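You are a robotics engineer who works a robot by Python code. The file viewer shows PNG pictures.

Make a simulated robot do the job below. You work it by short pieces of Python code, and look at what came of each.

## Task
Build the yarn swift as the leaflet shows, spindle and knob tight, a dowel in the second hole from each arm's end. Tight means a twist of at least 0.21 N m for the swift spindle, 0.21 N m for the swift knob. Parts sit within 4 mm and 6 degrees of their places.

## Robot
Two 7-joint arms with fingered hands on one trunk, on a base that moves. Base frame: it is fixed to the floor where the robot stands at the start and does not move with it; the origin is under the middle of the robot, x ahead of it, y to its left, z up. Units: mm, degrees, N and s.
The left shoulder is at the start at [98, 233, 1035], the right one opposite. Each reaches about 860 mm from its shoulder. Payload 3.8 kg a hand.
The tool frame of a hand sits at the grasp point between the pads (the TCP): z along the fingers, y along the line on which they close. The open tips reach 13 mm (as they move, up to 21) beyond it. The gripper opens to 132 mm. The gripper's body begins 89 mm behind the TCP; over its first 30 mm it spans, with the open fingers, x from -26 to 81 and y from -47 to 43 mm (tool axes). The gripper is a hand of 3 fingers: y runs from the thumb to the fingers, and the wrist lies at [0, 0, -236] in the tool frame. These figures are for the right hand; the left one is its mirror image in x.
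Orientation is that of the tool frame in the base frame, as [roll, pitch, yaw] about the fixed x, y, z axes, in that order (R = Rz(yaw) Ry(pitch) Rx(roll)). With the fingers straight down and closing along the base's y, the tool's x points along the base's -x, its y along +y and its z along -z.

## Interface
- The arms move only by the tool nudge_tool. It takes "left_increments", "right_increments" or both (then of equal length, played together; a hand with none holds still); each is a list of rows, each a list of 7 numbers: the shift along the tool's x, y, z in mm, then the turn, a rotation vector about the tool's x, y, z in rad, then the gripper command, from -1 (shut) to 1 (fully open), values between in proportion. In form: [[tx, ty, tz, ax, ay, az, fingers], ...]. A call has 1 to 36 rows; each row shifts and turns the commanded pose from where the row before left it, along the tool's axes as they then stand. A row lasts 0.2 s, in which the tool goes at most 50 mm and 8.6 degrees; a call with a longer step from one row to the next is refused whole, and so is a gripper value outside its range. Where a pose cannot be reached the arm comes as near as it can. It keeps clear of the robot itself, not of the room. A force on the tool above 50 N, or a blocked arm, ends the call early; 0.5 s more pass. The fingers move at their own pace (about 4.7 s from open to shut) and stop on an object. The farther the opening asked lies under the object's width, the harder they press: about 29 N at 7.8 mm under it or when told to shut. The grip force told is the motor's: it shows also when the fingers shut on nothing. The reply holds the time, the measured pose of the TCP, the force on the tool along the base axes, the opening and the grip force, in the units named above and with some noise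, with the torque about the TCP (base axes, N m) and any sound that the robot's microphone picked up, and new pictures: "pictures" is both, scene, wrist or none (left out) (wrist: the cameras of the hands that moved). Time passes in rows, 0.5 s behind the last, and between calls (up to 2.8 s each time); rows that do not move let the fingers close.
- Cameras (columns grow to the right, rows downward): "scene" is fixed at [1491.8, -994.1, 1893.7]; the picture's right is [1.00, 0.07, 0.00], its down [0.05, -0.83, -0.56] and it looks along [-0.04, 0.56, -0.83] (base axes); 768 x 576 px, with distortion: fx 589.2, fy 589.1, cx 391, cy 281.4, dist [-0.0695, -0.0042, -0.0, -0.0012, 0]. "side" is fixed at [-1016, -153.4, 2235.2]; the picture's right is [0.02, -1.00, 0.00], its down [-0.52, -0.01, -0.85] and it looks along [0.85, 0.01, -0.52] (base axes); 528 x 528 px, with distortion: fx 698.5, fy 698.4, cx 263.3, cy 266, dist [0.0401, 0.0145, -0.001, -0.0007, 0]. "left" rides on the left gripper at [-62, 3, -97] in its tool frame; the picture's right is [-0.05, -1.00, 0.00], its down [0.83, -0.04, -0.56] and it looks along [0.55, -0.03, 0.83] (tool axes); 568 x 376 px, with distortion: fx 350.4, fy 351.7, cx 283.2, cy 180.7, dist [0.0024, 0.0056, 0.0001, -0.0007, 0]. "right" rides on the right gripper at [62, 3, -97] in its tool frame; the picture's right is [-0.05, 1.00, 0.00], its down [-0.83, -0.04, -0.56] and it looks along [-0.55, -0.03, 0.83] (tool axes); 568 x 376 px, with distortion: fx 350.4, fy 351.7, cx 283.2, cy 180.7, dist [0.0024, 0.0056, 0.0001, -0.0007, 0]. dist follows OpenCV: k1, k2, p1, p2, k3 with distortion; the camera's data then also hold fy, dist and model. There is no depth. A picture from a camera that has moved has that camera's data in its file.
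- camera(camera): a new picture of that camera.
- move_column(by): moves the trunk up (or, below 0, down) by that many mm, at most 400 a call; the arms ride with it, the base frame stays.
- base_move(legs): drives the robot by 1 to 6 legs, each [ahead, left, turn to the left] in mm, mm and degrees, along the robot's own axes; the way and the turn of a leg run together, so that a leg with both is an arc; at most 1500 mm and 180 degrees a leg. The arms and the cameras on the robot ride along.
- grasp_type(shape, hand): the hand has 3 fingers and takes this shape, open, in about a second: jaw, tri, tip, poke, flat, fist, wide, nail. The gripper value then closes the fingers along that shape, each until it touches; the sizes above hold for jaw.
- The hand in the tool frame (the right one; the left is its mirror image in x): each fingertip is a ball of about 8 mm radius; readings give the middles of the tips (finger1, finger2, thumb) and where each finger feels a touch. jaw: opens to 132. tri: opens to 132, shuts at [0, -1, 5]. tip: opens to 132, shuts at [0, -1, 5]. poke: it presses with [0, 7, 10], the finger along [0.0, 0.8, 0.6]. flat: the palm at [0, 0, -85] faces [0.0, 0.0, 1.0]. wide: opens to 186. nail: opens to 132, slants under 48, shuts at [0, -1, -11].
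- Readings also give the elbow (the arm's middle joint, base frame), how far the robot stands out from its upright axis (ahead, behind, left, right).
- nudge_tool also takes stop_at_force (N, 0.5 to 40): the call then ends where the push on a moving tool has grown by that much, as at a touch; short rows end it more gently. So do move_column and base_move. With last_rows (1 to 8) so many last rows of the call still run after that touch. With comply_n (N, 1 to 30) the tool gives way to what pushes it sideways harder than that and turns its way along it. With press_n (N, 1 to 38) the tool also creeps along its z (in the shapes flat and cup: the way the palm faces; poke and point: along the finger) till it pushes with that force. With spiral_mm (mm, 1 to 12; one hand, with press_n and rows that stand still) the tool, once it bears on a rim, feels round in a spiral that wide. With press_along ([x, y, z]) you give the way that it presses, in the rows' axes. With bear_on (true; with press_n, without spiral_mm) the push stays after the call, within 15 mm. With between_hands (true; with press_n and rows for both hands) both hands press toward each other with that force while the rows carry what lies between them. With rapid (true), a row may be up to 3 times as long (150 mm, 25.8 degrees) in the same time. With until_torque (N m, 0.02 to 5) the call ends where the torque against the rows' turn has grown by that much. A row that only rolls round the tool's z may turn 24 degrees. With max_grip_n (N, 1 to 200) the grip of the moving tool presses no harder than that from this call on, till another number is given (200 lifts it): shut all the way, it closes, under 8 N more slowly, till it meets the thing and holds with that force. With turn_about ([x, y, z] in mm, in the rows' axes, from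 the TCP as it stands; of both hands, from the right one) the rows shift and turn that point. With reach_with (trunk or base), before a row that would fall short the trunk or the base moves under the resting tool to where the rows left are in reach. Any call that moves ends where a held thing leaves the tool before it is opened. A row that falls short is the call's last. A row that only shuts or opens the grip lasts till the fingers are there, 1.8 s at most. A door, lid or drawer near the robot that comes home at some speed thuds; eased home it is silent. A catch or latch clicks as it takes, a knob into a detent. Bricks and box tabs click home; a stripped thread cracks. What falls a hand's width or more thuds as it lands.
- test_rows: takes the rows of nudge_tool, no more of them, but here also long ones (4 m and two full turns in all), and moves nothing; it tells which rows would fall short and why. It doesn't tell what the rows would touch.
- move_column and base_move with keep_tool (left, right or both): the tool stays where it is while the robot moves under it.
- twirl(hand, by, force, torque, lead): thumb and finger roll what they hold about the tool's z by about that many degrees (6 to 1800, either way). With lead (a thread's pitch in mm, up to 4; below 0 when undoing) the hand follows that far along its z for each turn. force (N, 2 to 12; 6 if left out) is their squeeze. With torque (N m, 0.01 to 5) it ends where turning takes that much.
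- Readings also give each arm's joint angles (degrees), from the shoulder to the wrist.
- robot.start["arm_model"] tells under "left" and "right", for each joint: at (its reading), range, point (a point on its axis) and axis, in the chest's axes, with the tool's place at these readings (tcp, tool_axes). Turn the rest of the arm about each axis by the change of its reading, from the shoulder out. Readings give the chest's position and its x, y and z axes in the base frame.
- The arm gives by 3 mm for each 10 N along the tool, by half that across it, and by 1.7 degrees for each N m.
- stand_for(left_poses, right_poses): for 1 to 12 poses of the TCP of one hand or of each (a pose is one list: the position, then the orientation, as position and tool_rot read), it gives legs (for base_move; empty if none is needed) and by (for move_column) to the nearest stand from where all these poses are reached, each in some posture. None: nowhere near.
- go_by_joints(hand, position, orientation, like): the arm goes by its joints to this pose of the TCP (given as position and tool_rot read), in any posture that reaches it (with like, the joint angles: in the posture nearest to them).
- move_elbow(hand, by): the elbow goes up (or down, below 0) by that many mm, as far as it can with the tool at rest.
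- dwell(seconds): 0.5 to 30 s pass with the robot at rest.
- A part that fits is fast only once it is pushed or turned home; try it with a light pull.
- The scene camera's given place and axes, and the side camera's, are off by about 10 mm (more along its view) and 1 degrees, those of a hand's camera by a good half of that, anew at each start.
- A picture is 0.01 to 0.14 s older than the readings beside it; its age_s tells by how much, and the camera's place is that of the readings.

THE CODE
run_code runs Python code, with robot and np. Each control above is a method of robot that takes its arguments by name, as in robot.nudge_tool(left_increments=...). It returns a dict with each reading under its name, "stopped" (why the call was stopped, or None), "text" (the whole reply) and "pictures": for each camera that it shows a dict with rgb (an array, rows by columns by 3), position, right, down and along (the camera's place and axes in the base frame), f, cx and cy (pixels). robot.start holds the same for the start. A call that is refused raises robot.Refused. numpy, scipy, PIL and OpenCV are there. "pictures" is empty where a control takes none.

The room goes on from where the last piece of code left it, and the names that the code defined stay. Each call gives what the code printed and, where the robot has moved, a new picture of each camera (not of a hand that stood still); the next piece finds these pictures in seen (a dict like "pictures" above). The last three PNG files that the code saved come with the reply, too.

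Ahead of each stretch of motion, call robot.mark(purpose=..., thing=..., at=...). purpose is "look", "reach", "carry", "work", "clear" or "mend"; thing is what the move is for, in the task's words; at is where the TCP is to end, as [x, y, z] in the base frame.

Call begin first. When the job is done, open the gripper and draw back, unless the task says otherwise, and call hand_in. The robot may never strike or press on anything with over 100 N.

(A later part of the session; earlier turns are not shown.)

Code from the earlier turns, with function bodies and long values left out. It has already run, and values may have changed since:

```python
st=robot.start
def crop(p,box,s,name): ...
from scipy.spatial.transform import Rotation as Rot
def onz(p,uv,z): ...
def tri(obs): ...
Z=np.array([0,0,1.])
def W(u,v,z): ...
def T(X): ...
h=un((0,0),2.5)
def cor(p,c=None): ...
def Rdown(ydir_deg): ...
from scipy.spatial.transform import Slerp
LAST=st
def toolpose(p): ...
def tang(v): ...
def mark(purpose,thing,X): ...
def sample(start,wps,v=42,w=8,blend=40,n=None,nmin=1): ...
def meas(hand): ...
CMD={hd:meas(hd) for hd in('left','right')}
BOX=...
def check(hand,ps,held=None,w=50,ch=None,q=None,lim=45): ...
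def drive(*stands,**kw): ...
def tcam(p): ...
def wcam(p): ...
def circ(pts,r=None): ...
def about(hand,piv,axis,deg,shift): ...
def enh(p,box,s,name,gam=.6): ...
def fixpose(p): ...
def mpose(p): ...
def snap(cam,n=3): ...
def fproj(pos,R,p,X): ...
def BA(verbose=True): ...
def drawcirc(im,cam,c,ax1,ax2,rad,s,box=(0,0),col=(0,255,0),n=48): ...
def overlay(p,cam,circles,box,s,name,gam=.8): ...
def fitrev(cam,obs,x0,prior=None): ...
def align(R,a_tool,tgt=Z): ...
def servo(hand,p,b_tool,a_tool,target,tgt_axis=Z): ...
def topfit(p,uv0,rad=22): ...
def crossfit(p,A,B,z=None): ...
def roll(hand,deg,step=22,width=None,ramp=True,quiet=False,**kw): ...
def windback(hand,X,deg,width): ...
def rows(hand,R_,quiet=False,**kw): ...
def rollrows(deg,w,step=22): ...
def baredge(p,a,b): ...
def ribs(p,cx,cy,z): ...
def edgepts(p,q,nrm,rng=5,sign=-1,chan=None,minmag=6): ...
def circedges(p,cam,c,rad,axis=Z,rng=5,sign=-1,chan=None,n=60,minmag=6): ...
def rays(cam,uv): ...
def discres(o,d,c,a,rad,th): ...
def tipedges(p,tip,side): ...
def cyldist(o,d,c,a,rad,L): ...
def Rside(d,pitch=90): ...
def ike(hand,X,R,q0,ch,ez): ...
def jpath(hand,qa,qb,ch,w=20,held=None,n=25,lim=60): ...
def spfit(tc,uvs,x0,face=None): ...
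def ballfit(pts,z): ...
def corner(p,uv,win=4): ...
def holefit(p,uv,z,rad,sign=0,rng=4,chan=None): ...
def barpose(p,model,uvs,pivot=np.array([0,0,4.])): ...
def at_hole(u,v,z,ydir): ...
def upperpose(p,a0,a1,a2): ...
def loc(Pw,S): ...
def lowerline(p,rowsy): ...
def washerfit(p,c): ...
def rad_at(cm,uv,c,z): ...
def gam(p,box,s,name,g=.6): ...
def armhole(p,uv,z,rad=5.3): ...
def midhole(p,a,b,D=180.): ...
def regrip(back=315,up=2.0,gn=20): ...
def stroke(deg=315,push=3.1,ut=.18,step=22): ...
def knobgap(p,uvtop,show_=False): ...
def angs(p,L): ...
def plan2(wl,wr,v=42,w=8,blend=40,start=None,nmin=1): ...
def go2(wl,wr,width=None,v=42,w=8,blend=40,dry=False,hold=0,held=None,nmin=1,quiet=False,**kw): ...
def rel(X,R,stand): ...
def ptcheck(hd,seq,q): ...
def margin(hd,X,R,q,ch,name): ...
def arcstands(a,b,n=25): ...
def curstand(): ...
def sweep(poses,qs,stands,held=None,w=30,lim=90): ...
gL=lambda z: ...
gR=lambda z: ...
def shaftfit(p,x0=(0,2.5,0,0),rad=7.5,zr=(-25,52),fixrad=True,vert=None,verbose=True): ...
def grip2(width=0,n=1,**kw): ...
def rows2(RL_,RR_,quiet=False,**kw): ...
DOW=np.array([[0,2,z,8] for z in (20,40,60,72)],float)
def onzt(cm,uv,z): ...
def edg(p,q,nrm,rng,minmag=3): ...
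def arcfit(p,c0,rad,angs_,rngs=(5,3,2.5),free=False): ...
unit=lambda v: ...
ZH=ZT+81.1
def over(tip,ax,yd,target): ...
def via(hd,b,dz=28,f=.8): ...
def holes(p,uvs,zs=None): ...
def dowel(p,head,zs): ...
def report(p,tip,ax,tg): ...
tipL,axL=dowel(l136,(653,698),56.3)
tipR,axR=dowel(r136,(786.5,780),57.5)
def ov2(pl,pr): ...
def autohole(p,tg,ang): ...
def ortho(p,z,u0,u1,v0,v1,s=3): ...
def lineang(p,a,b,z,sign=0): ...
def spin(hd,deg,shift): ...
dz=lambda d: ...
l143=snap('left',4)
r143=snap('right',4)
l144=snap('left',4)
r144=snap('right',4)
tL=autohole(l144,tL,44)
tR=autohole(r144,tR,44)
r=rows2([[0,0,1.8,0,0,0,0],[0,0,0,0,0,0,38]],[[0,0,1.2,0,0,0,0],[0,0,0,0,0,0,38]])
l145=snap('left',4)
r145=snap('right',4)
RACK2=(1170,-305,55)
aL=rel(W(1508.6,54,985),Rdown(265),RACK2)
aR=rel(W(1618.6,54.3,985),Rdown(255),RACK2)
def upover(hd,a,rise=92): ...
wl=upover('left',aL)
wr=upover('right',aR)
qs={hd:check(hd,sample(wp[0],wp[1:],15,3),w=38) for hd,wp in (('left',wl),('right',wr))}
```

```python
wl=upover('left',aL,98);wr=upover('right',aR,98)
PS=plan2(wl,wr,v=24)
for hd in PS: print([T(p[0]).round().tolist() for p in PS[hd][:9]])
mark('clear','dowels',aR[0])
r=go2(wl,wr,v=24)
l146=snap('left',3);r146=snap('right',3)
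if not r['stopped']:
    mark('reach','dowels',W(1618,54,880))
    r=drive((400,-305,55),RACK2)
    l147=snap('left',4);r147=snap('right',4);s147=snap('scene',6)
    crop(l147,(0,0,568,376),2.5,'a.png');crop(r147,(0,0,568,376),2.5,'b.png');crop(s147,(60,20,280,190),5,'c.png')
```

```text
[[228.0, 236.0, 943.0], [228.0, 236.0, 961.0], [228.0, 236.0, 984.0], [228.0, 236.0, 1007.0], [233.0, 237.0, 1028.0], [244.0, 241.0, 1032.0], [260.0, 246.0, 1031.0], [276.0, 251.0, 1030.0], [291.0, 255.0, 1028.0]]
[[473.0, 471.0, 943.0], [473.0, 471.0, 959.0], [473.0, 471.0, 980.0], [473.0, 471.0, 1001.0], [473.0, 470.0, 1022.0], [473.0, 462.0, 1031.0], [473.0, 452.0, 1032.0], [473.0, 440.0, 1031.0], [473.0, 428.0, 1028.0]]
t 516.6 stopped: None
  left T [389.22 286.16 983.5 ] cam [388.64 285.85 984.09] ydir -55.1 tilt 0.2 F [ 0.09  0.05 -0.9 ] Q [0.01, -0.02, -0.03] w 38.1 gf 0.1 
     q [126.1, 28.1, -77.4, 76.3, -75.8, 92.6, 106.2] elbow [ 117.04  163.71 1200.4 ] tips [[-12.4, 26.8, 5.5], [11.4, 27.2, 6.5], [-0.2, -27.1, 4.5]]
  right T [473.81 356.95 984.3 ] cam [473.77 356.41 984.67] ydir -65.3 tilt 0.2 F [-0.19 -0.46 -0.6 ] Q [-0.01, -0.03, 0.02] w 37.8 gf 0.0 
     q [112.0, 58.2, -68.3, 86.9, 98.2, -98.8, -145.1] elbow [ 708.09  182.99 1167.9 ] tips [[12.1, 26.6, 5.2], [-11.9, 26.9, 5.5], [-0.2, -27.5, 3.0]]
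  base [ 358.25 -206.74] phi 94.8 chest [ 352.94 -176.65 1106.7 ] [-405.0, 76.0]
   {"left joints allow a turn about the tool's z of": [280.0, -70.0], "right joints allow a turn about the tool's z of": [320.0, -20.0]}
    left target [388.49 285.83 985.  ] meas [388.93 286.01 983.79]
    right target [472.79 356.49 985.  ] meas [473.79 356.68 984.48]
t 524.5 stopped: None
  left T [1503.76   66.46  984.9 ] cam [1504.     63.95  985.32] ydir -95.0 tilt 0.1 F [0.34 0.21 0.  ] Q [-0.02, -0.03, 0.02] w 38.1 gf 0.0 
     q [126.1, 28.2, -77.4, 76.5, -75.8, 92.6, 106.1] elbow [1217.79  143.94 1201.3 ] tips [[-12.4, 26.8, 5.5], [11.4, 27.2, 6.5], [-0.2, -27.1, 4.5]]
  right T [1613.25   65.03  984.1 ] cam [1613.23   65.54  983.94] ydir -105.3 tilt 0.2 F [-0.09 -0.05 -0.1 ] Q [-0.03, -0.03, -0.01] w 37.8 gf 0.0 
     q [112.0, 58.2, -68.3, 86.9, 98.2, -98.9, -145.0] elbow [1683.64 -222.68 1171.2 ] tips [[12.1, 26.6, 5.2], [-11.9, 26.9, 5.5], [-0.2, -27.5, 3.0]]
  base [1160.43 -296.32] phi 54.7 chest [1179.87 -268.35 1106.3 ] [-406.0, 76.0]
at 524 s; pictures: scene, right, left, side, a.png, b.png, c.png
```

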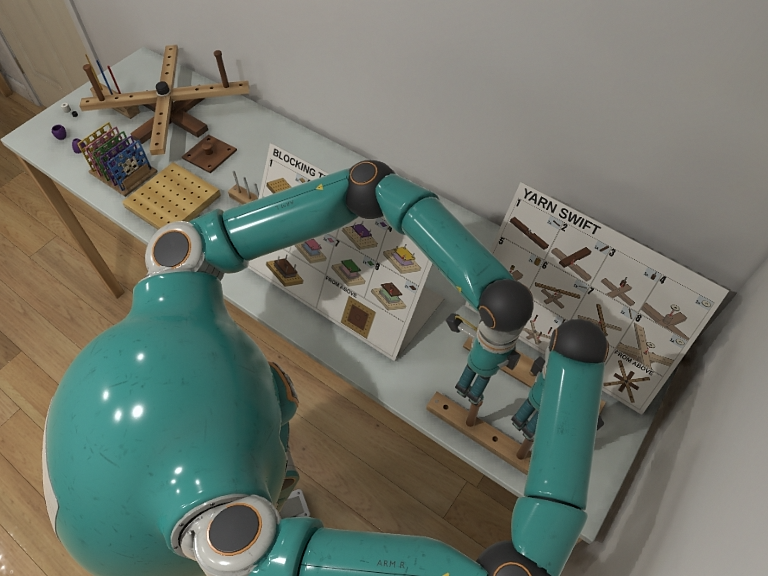

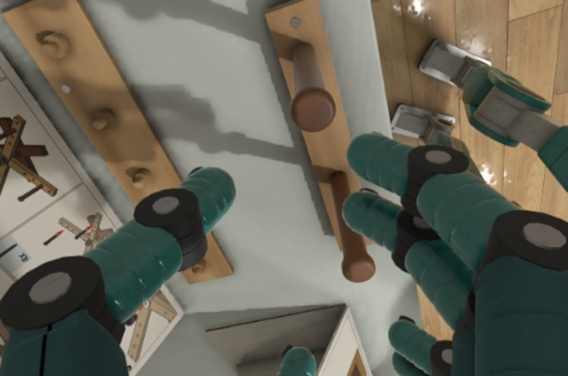

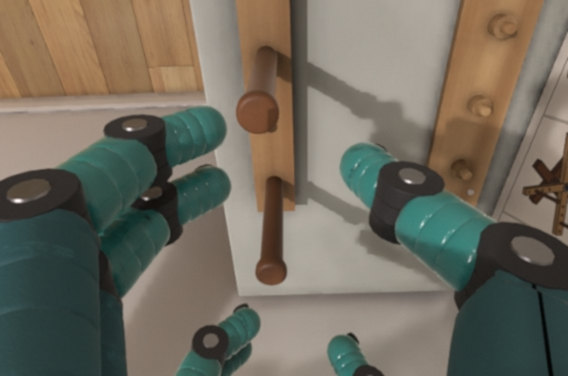

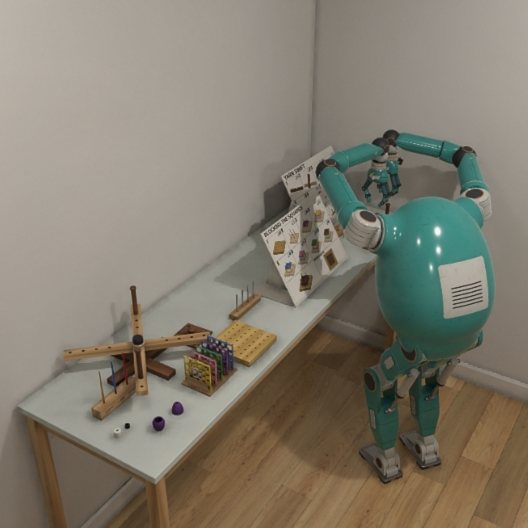

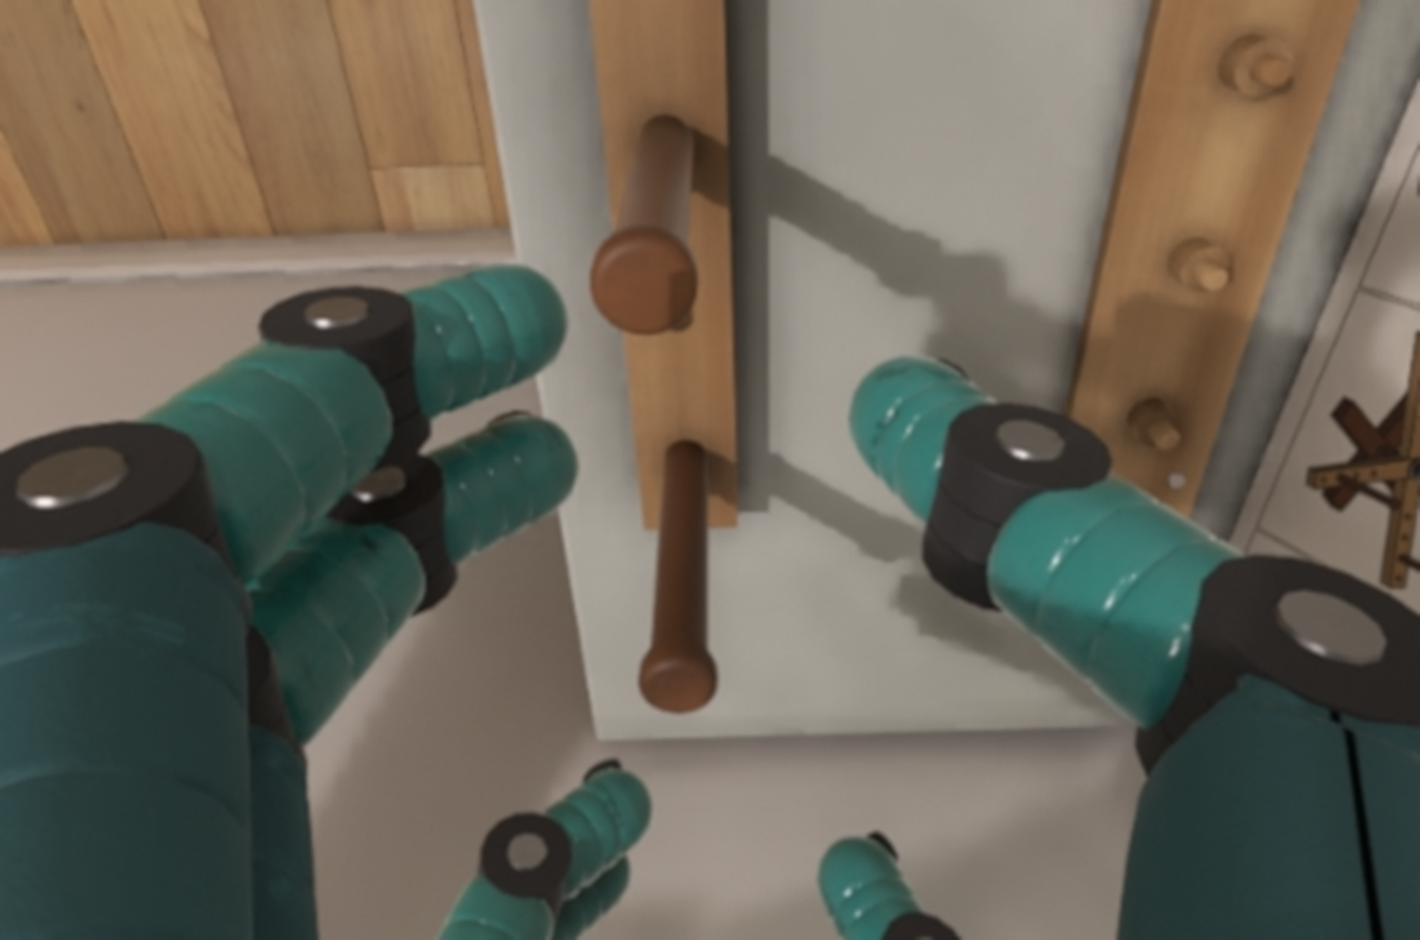

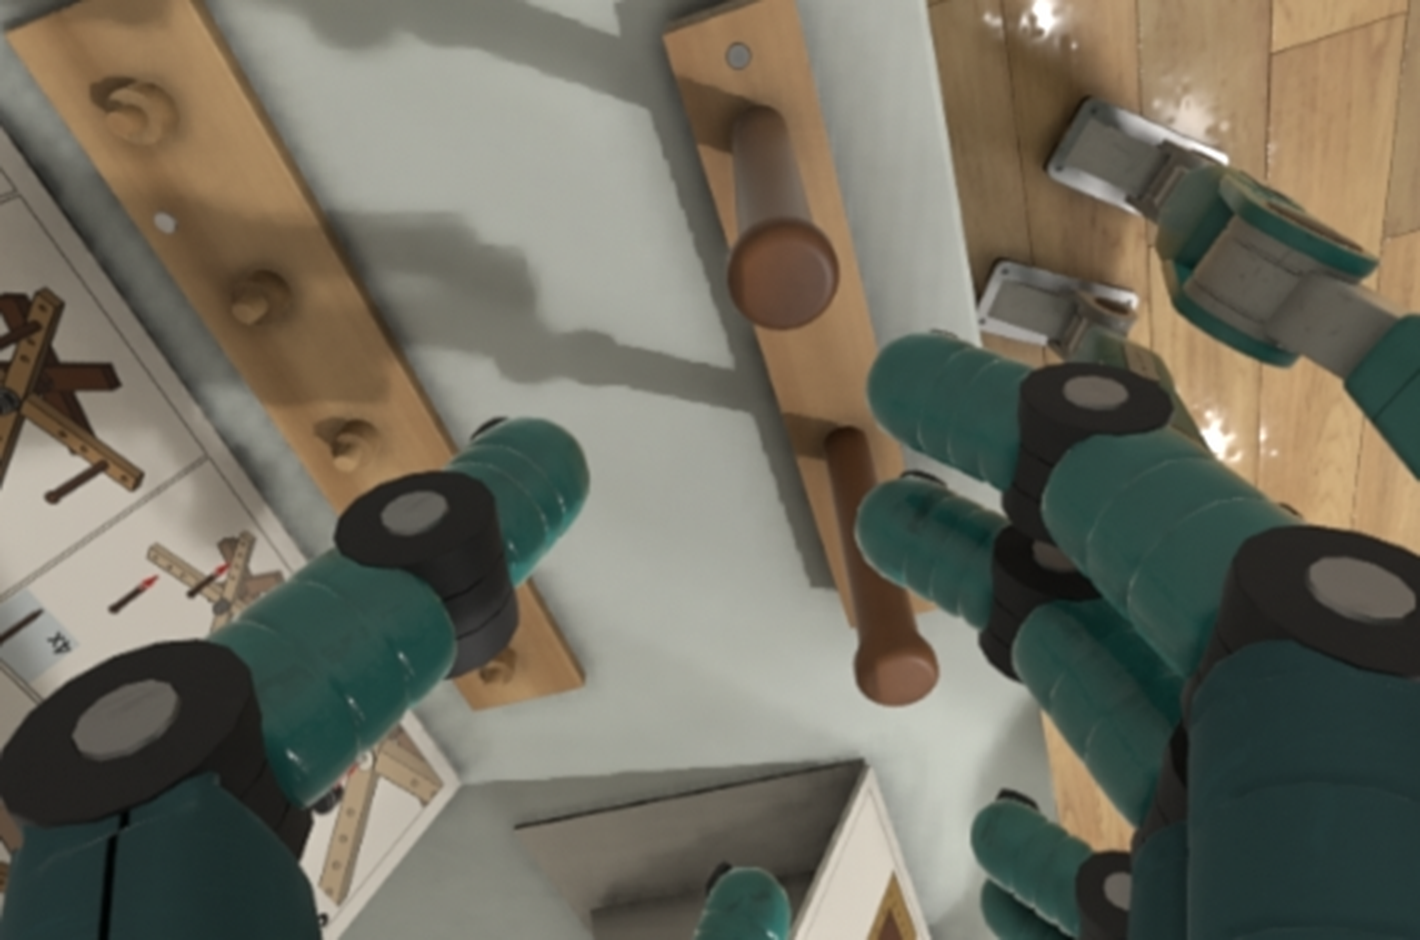

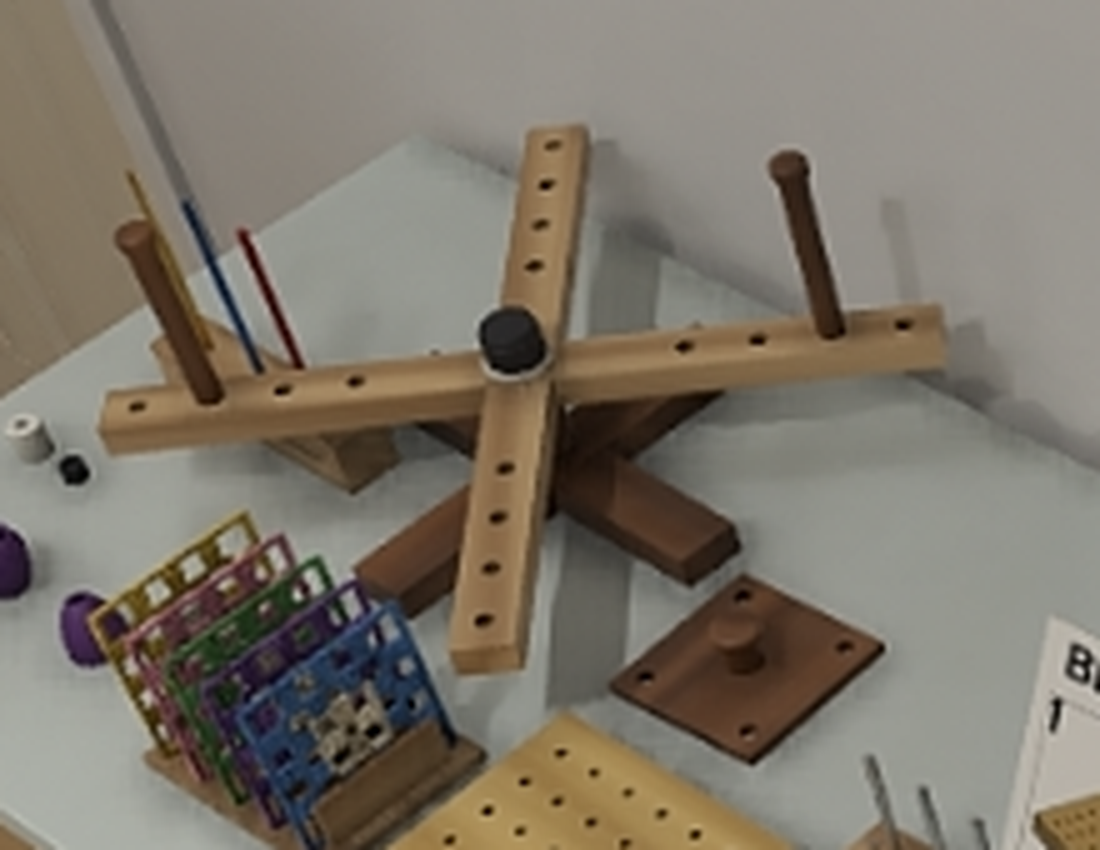

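```python
D2,e2=tri([(cor(l147),h(644,280)),(cor(r147),h(896,669))]);D4,e4=tri([(cor(l147),h(678,677)),(cor(r147),h(783,274))])
print(T(D2),e2,T(D4),e4)
dL=onz(cor(l147),h(644,280),926.4);dR=onz(cor(r147),h(783,274),926.7);print(T(dL),T(dR))
assert np.linalg.norm(T(dL)[:2]-[1508.4,51.7])<3 and np.linalg.norm(T(dR)[:2]-[1618,51.7])<3
RL,RR=Rdown(265),Rdown(255);off=np.array([0,3.2,0])
gL=lambda z:(np.r_[dL[:2],z]-RL@off,RL);gR=lambda z:(np.r_[dR[:2],z]-RR@off,RR)
mark('reach','dowels',gR(880)[0])
r=go2([gL(958),gL(880)],[gR(958),gR(880)],v=18,blend=10)
l148=snap('left',4);r148=snap('right',4)
crop(l148,(0,0,568,376),2.5,'a.png');crop(r148,(0,0,568,376),2.5,'b.png')
for p in (l148,r148): print(arcfit(p,[0,3,toolpose(p)[0][2]-824.3],7.8,np.arange(-90,90,4)))
```

```text
[1506.95   52.45  927.04] [0.2, 0.2] [1617.06   52.25  927.15] [0.2, 0.2]
[1507.2   52.2  926.4] [1616.89   52.44  926.7 ]
t 527.0 stopped: None
  left T [1507.28   57.14  879.1 ] cam [1506.67   55.56  880.67] ydir -95.0 tilt 0.2 F [ 0.17  1.27 -0.4 ] Q [-0.01, -0.03, 0.0] w 38.1 gf 0.0 
     q [117.6, 25.2, -82.7, 79.6, -83.1, 83.5, 109.1] elbow [1225.01  150.17 1147.8 ] tips [[-12.4, 26.8, 5.5], [11.4, 27.2, 6.5], [-0.2, -27.1, 4.5]]
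  right T [1617.47   55.9   879.2 ] cam [1619.09   55.15  880.26] ydir -105.3 tilt 0.2 F [ 1.3  -0.03 -0.9 ] Q [0.03, 0.04, -0.01] w 37.8 gf 0.0 
     q [101.9, 58.6, -71.7, 91.9, 91.4, -88.7, -143.8] elbow [1698.16 -234.36 1122.  ] tips [[12.1, 26.6, 5.2], [-11.9, 26.9, 5.5], [-0.2, -27.5, 3.0]]
  base [1160.65 -296.31] phi 54.7 chest [1182.5  -268.06 1107.5 ] [-406.0, 76.0]
   {"left joints allow a turn about the tool's z of": [280.0, -60.0], "right joints allow a turn about the tool's z of": [310.0, -20.0]}
    left target [1507.48   55.39  880.  ] meas [1506.97   56.35  879.88]
    right target [1617.72   55.53  880.  ] meas [1618.28   55.52  879.73]
(array([-0.38,  4.68, 55.58]), 7.8, 35, np.float64(0.04))
(array([ 0.23,  3.35, 55.43]), 7.8, 40, np.float64(0.03))
at 527 s; pictures: scene, right, left, side, a.png, b.png
```

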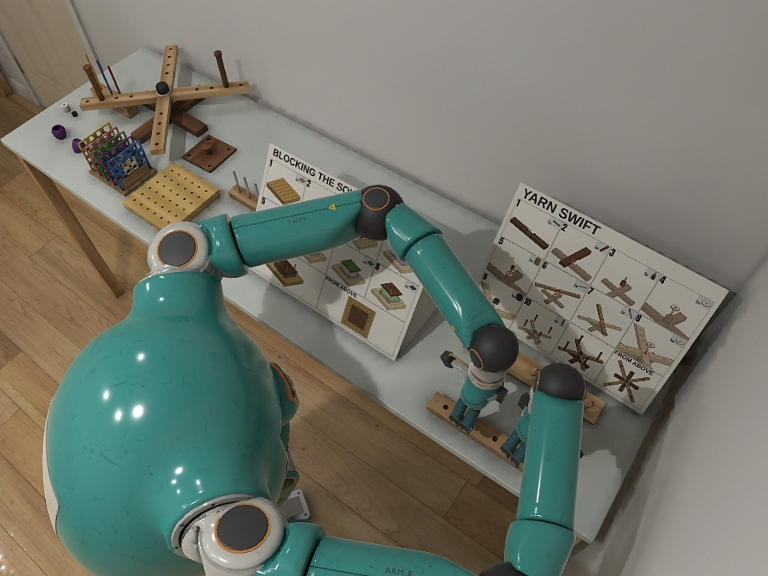

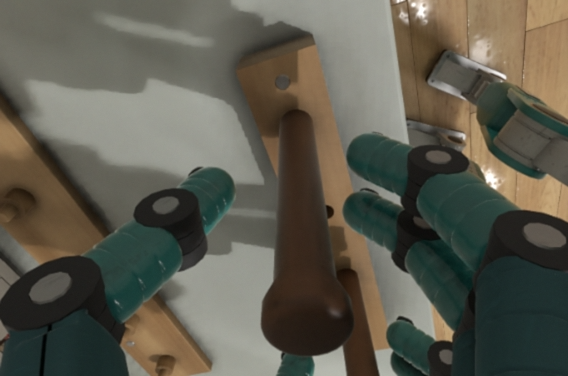

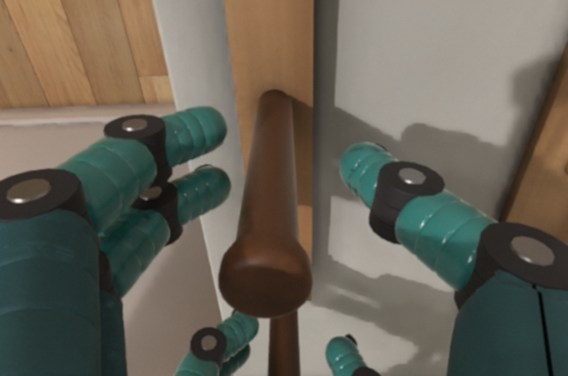

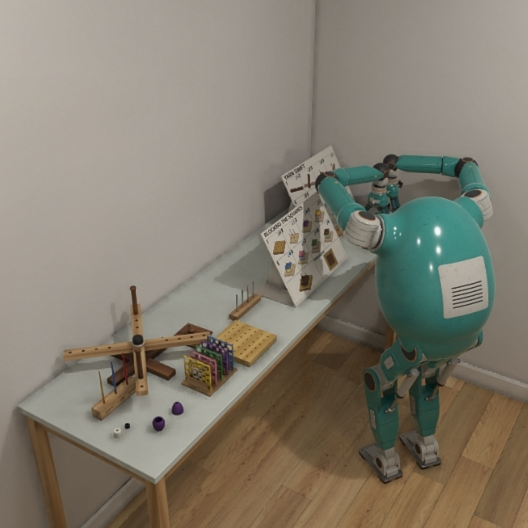

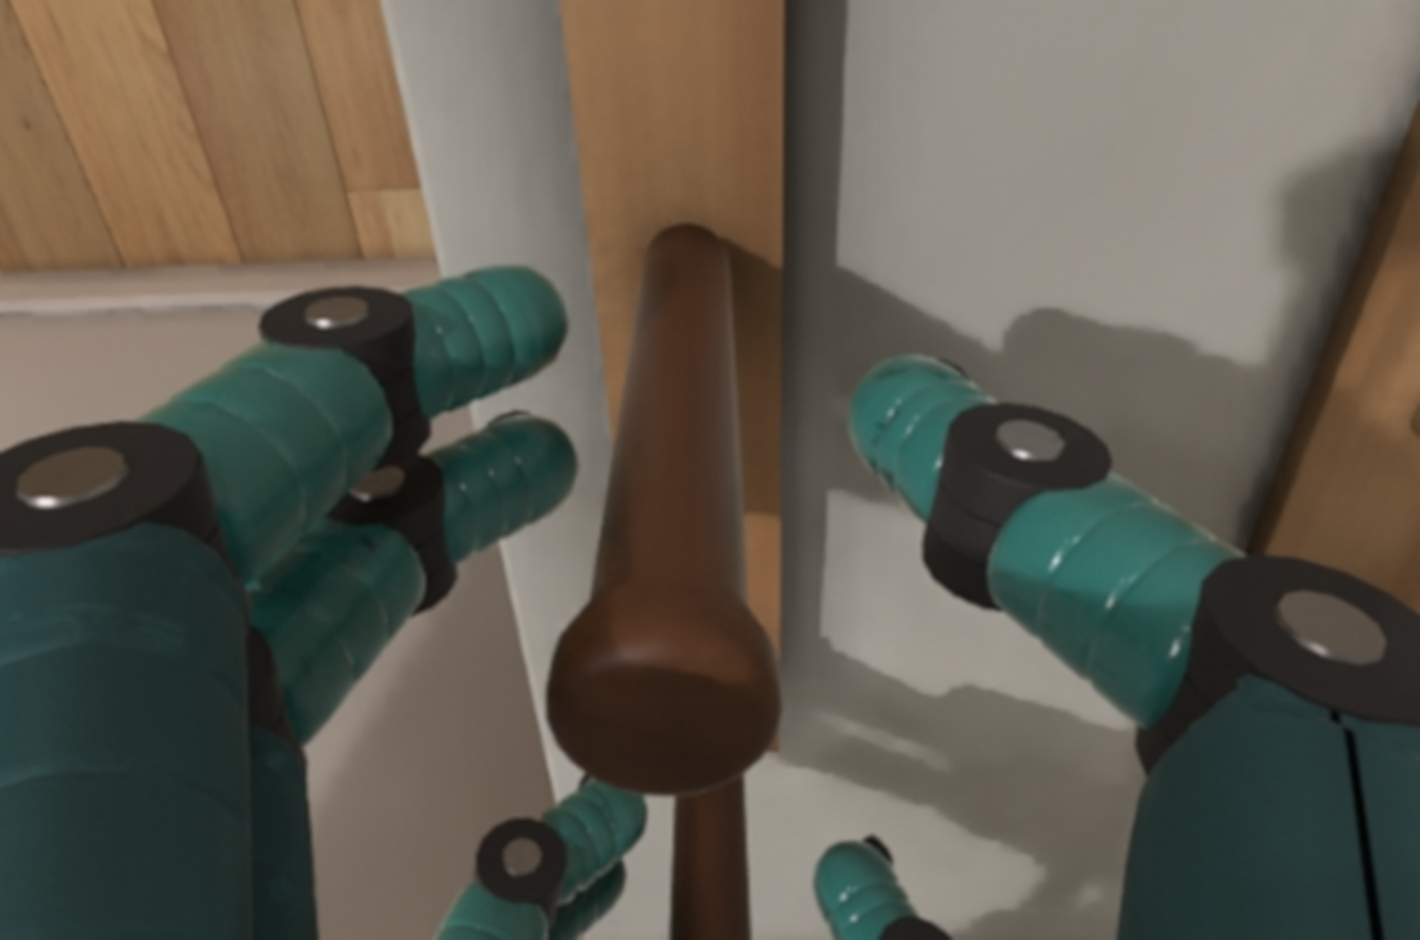

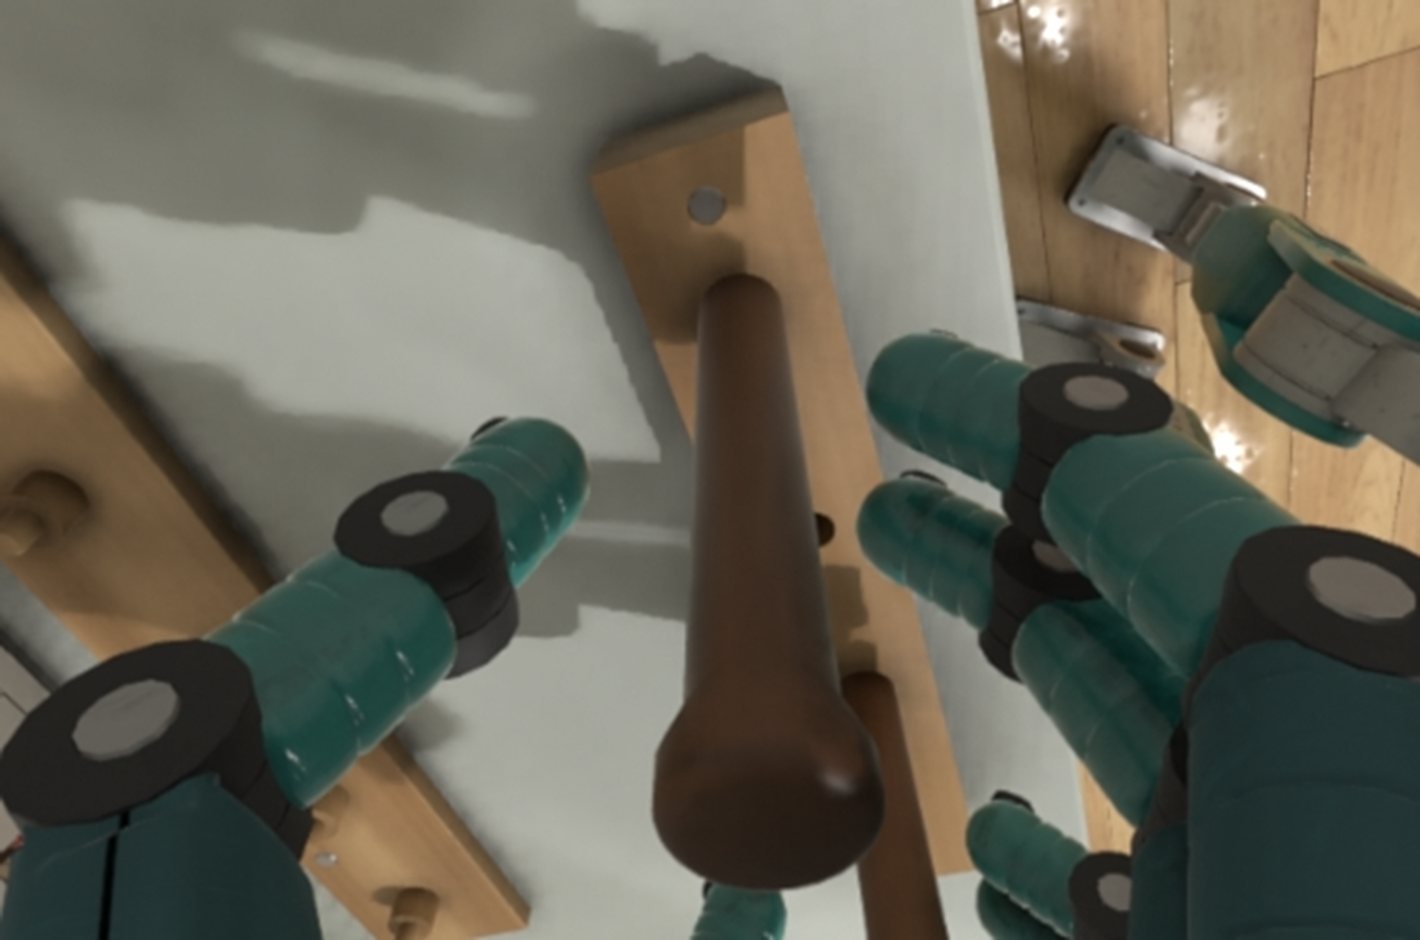

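```python
r=grip2(0,1,max_grip_n=15)
BOX.pop('dowels',None)
SITE2=(325,-205,83)
sweep({hd:(meas(hd)[0]+135*Z,meas(hd)[1]) for hd in CMD},{hd:LAST[hd+'_joint angles'] for hd in CMD},[(490,-305,55),SITE2],held=DOW,w=8)
for a in ((546,184),(491,568),(553,145),(483,620),(137,406),(904,325)):
    c=T(onz(cor(s147),(60+a[0]/5-.5,20+a[1]/5-.5),ZH));print(c,np.degrees(np.arctan2(c[1]-349.6,c[0]-346.5)).round(1))
l149=snap('left',3);r149=snap('right',3)
crop(l149,(0,0,568,376),2.5,'a.png');crop(r149,(0,0,568,376),2.5,'b.png')
```

```text
t 529.0 stopped: None
  left T [1507.18   56.73  878.8 ] cam [1506.53   55.2   880.43] ydir -95.0 tilt 0.2 F [-0.48 -0.76  1.  ] Q [-0.03, -0.02, 0.02] w 6.7 gf 14.2 
     q [117.6, 25.2, -82.7, 79.6, -83.0, 83.6, 109.1] elbow [1228.08  150.5  1146.2 ] tips [[-12.6, 12.5, 5.5], [11.8, 4.1, 3.6], [0.4, -11.2, 3.2]]
  right T [1617.44   55.76  879.2 ] cam [1619.13   54.96  880.3 ] ydir -105.3 tilt 0.2 F [ 0.12  0.19 -0.2 ] Q [-0.03, 0.04, 0.0] w 6.4 gf 9.9 
     q [101.9, 58.6, -71.7, 91.9, 91.5, -88.7, -143.8] elbow [1698.16 -234.36 1122.  ] tips [[12.4, 2.0, 2.6], [-11.5, 16.0, 5.1], [1.0, -8.8, 2.7]]
  base [1160.65 -296.31] phi 54.7 chest [1182.46 -268.19 1107.5 ] [-406.0, 76.0]
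   {'left_mean force': [-0.1, 0.0, 0.12], 'left_touch': [[-8.1, 9.5, 4.7], [5.1, 2.5, 3.6], [-0.9, -3.5, 2.7]], 'right_mean force': [0.05, 0.06, -0.07], 'right_touch': [[5.6, 3.7, 1.3], [-7.9, 11.0, 5.0], [-1.0, -1.9, 3.2]], "left joints allow a turn about the tool's z of": [280.0, -60.0], "right joints allow a turn about the tool's z of": [310.0, -20.0]}
left e 0.0 [((83, 7), ('held', 'leafB')), ((86, 36), ('held', 'rods')), ((87, 47), ('held', 'squares'))]
right e 0.0 [((29, 31), ('held', 'leafB')), ((38, 39), ('held', 'rods')), ((40, 31), ('hand', 'leafB')), ((77, 0), ('arm', 'wallR'))]
base v max -205
[226.59 473.85 882.8 ] 134.0
[461.89 228.87 882.8 ] -46.3
[199.58 503.03 882.8 ] 133.8
[489.09 199.94 882.8 ] -46.4
[191.72 206.38 882.8 ] -137.2
[497.66 495.92 882.8 ] 44.1
at 529 s; pictures: scene, right, left, side, a.png, b.png
```

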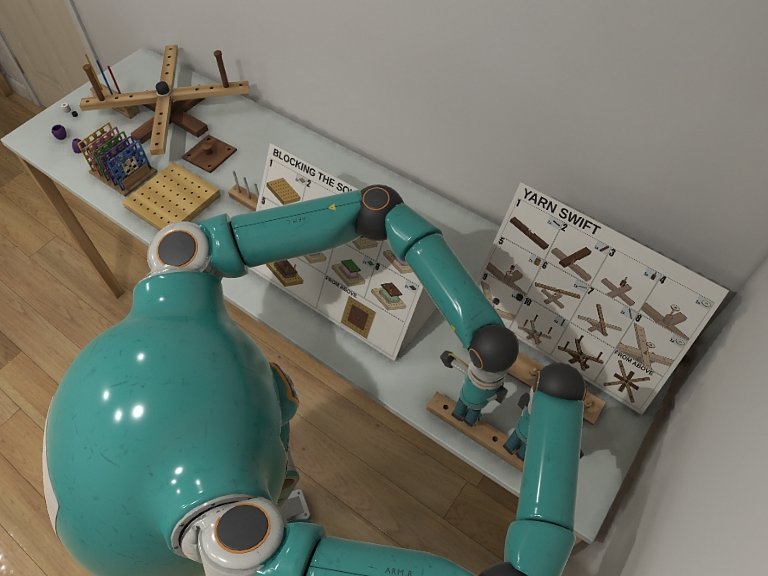

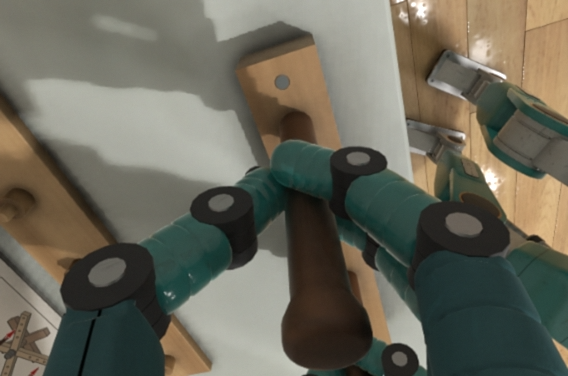

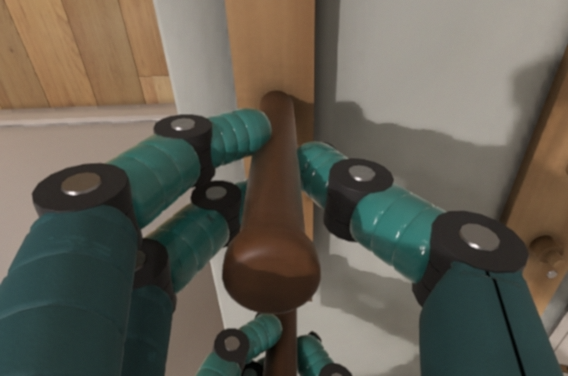

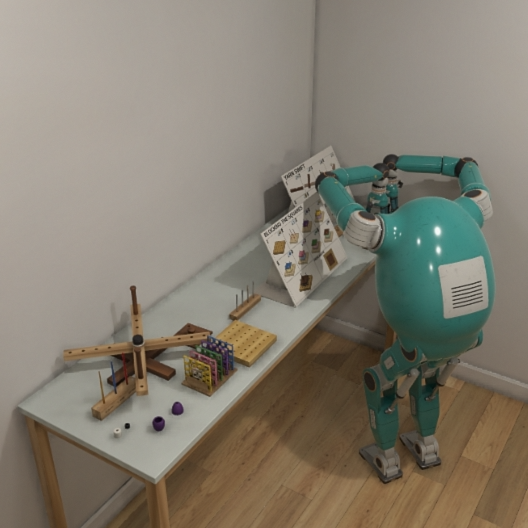

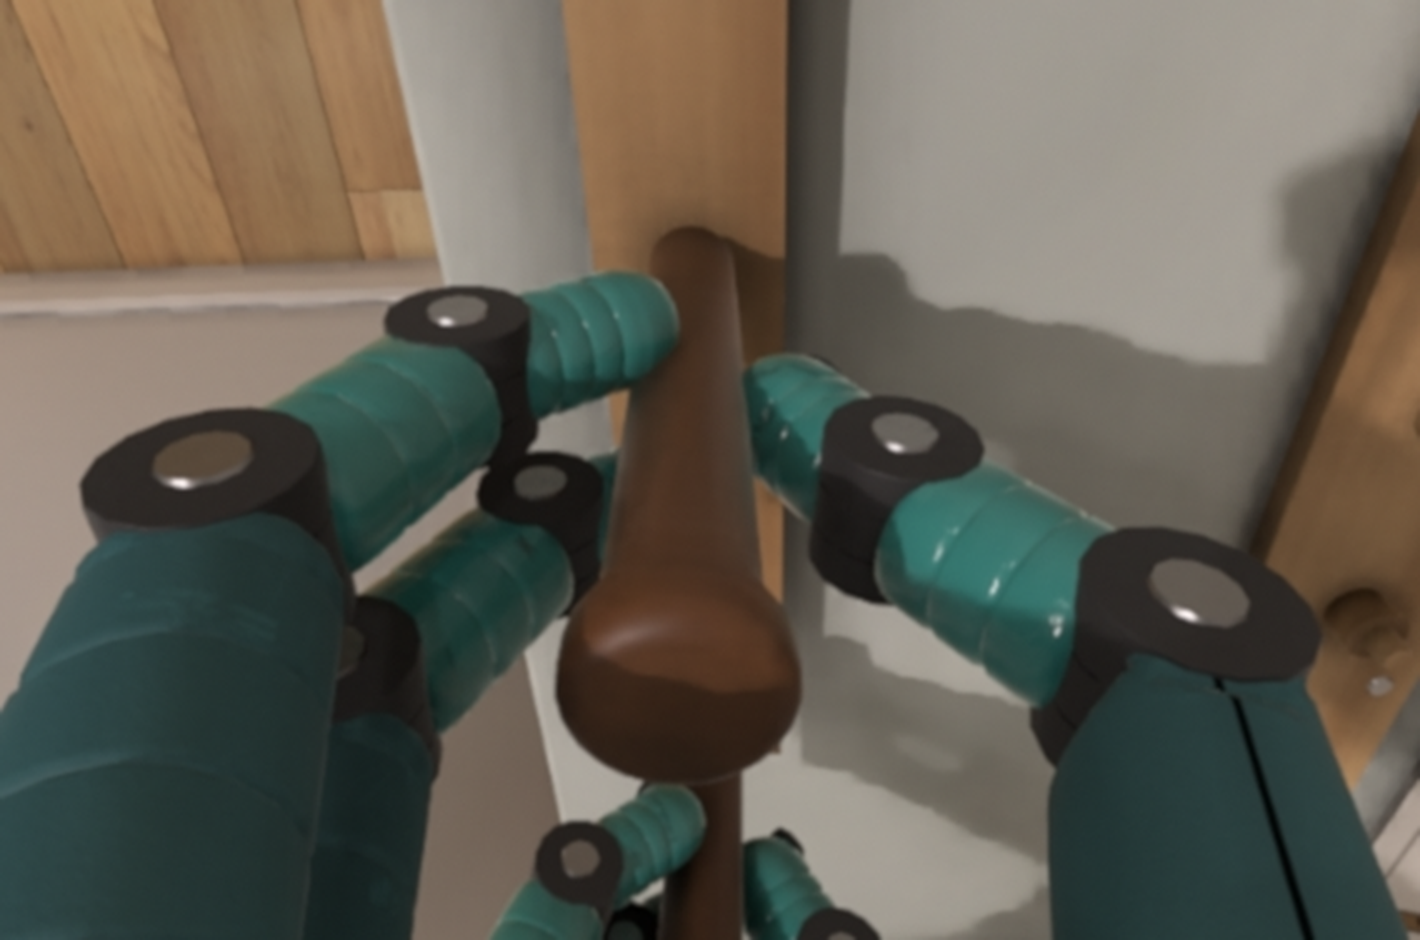

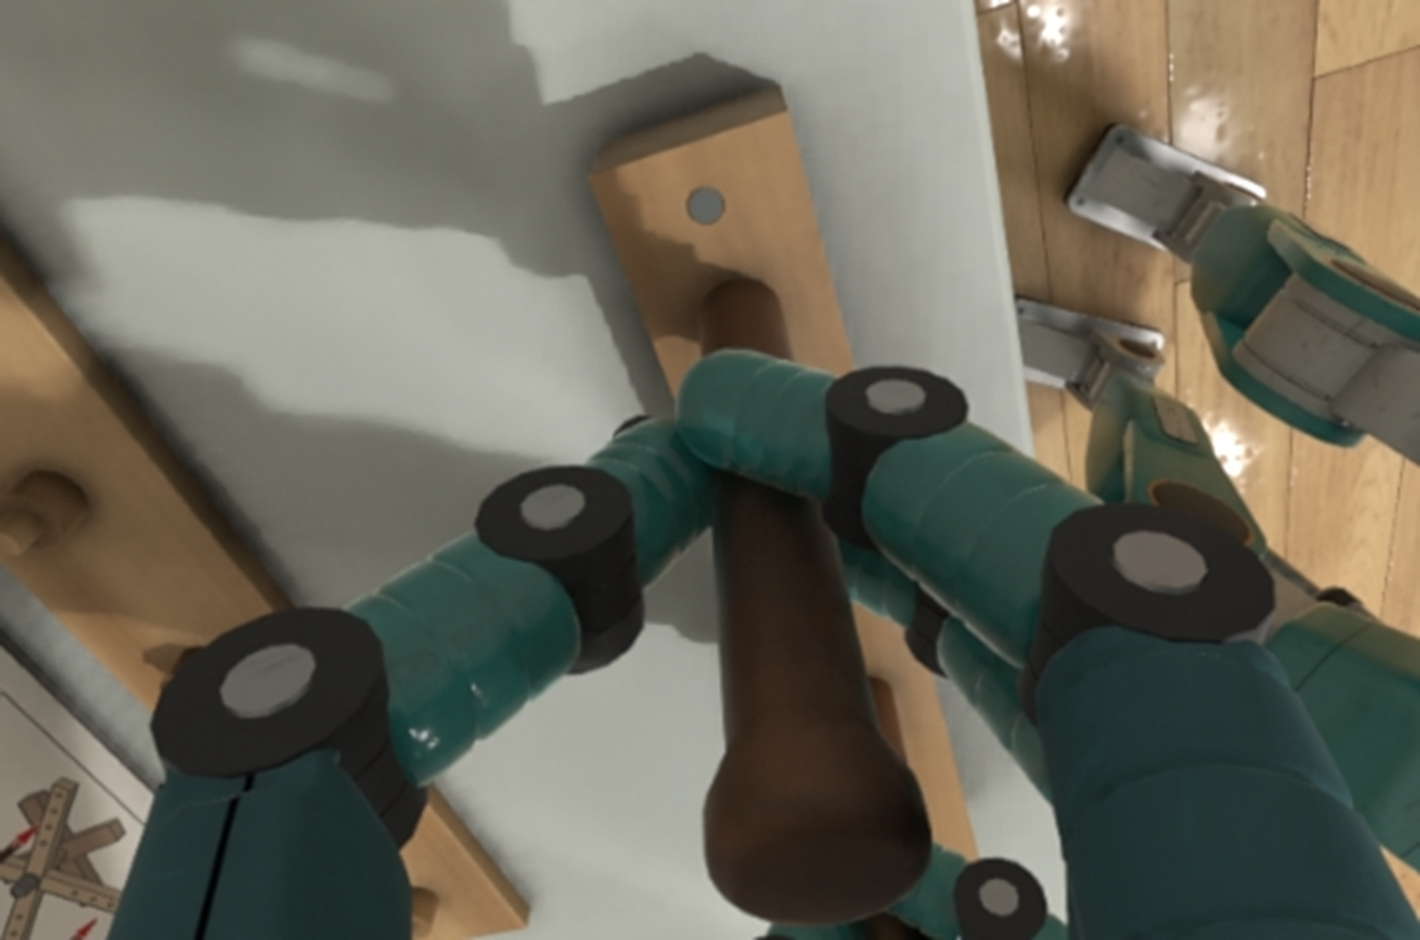

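```python
mark('carry','dowels',W(464,227,938))
up=[[0,0,-d,0,0,0,0] for d in (3,4)]
r=rows2(up,up)
l150=snap('left',3);r150=snap('right',3)
crop(l150,(0,0,568,376),2.5,'a.png');crop(r150,(0,0,568,376),2.5,'b.png')
```

```text
t 529.9 stopped: None
  left T [1507.3    55.17  886.  ] cam [1506.24   55.89  886.63] ydir -95.0 tilt 0.2 F [-0.17 -0.1  -0.3 ] Q [-0.03, 0.05, 0.01] w 4.4 gf 15.0 
     q [118.2, 25.4, -82.2, 79.6, -82.5, 84.2, 109.1] elbow [1225.08  148.69 1149.1 ] tips [[-12.6, 12.5, 5.5], [11.7, 1.8, 3.0], [0.4, -10.2, 3.3]]
  right T [1617.61   55.87  886.7 ] cam [1617.88   56.9   887.78] ydir -105.3 tilt 0.2 F [-0.21 -0.24 -0.6 ] Q [-0.02, 0.06, -0.02] w 6.5 gf 10.7 
     q [102.5, 58.6, -71.3, 91.8, 91.9, -89.4, -143.8] elbow [1696.2  -230.52 1122.5 ] tips [[12.1, 1.3, 3.2], [-11.9, 14.9, 5.7], [1.0, -8.8, 2.7]]
  base [1160.65 -296.31] phi 54.7 chest [1182.41 -268.11 1107.5 ] [-406.0, 76.0]
   {'left_touch': [[-8.5, 9.3, 5.3], [5.6, 4.5, 1.8], [-0.3, -3.9, 3.1]], 'right_touch': [[4.8, 4.7, 2.3], [-8.5, 11.7, 4.5], [-1.0, -1.6, 2.7]], "left joints allow a turn about the tool's z of": [280.0, -60.0], "right joints allow a turn about the tool's z of": [310.0, -20.0]}
at 530 s; pictures: scene, right, left, side, a.png, b.png
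```

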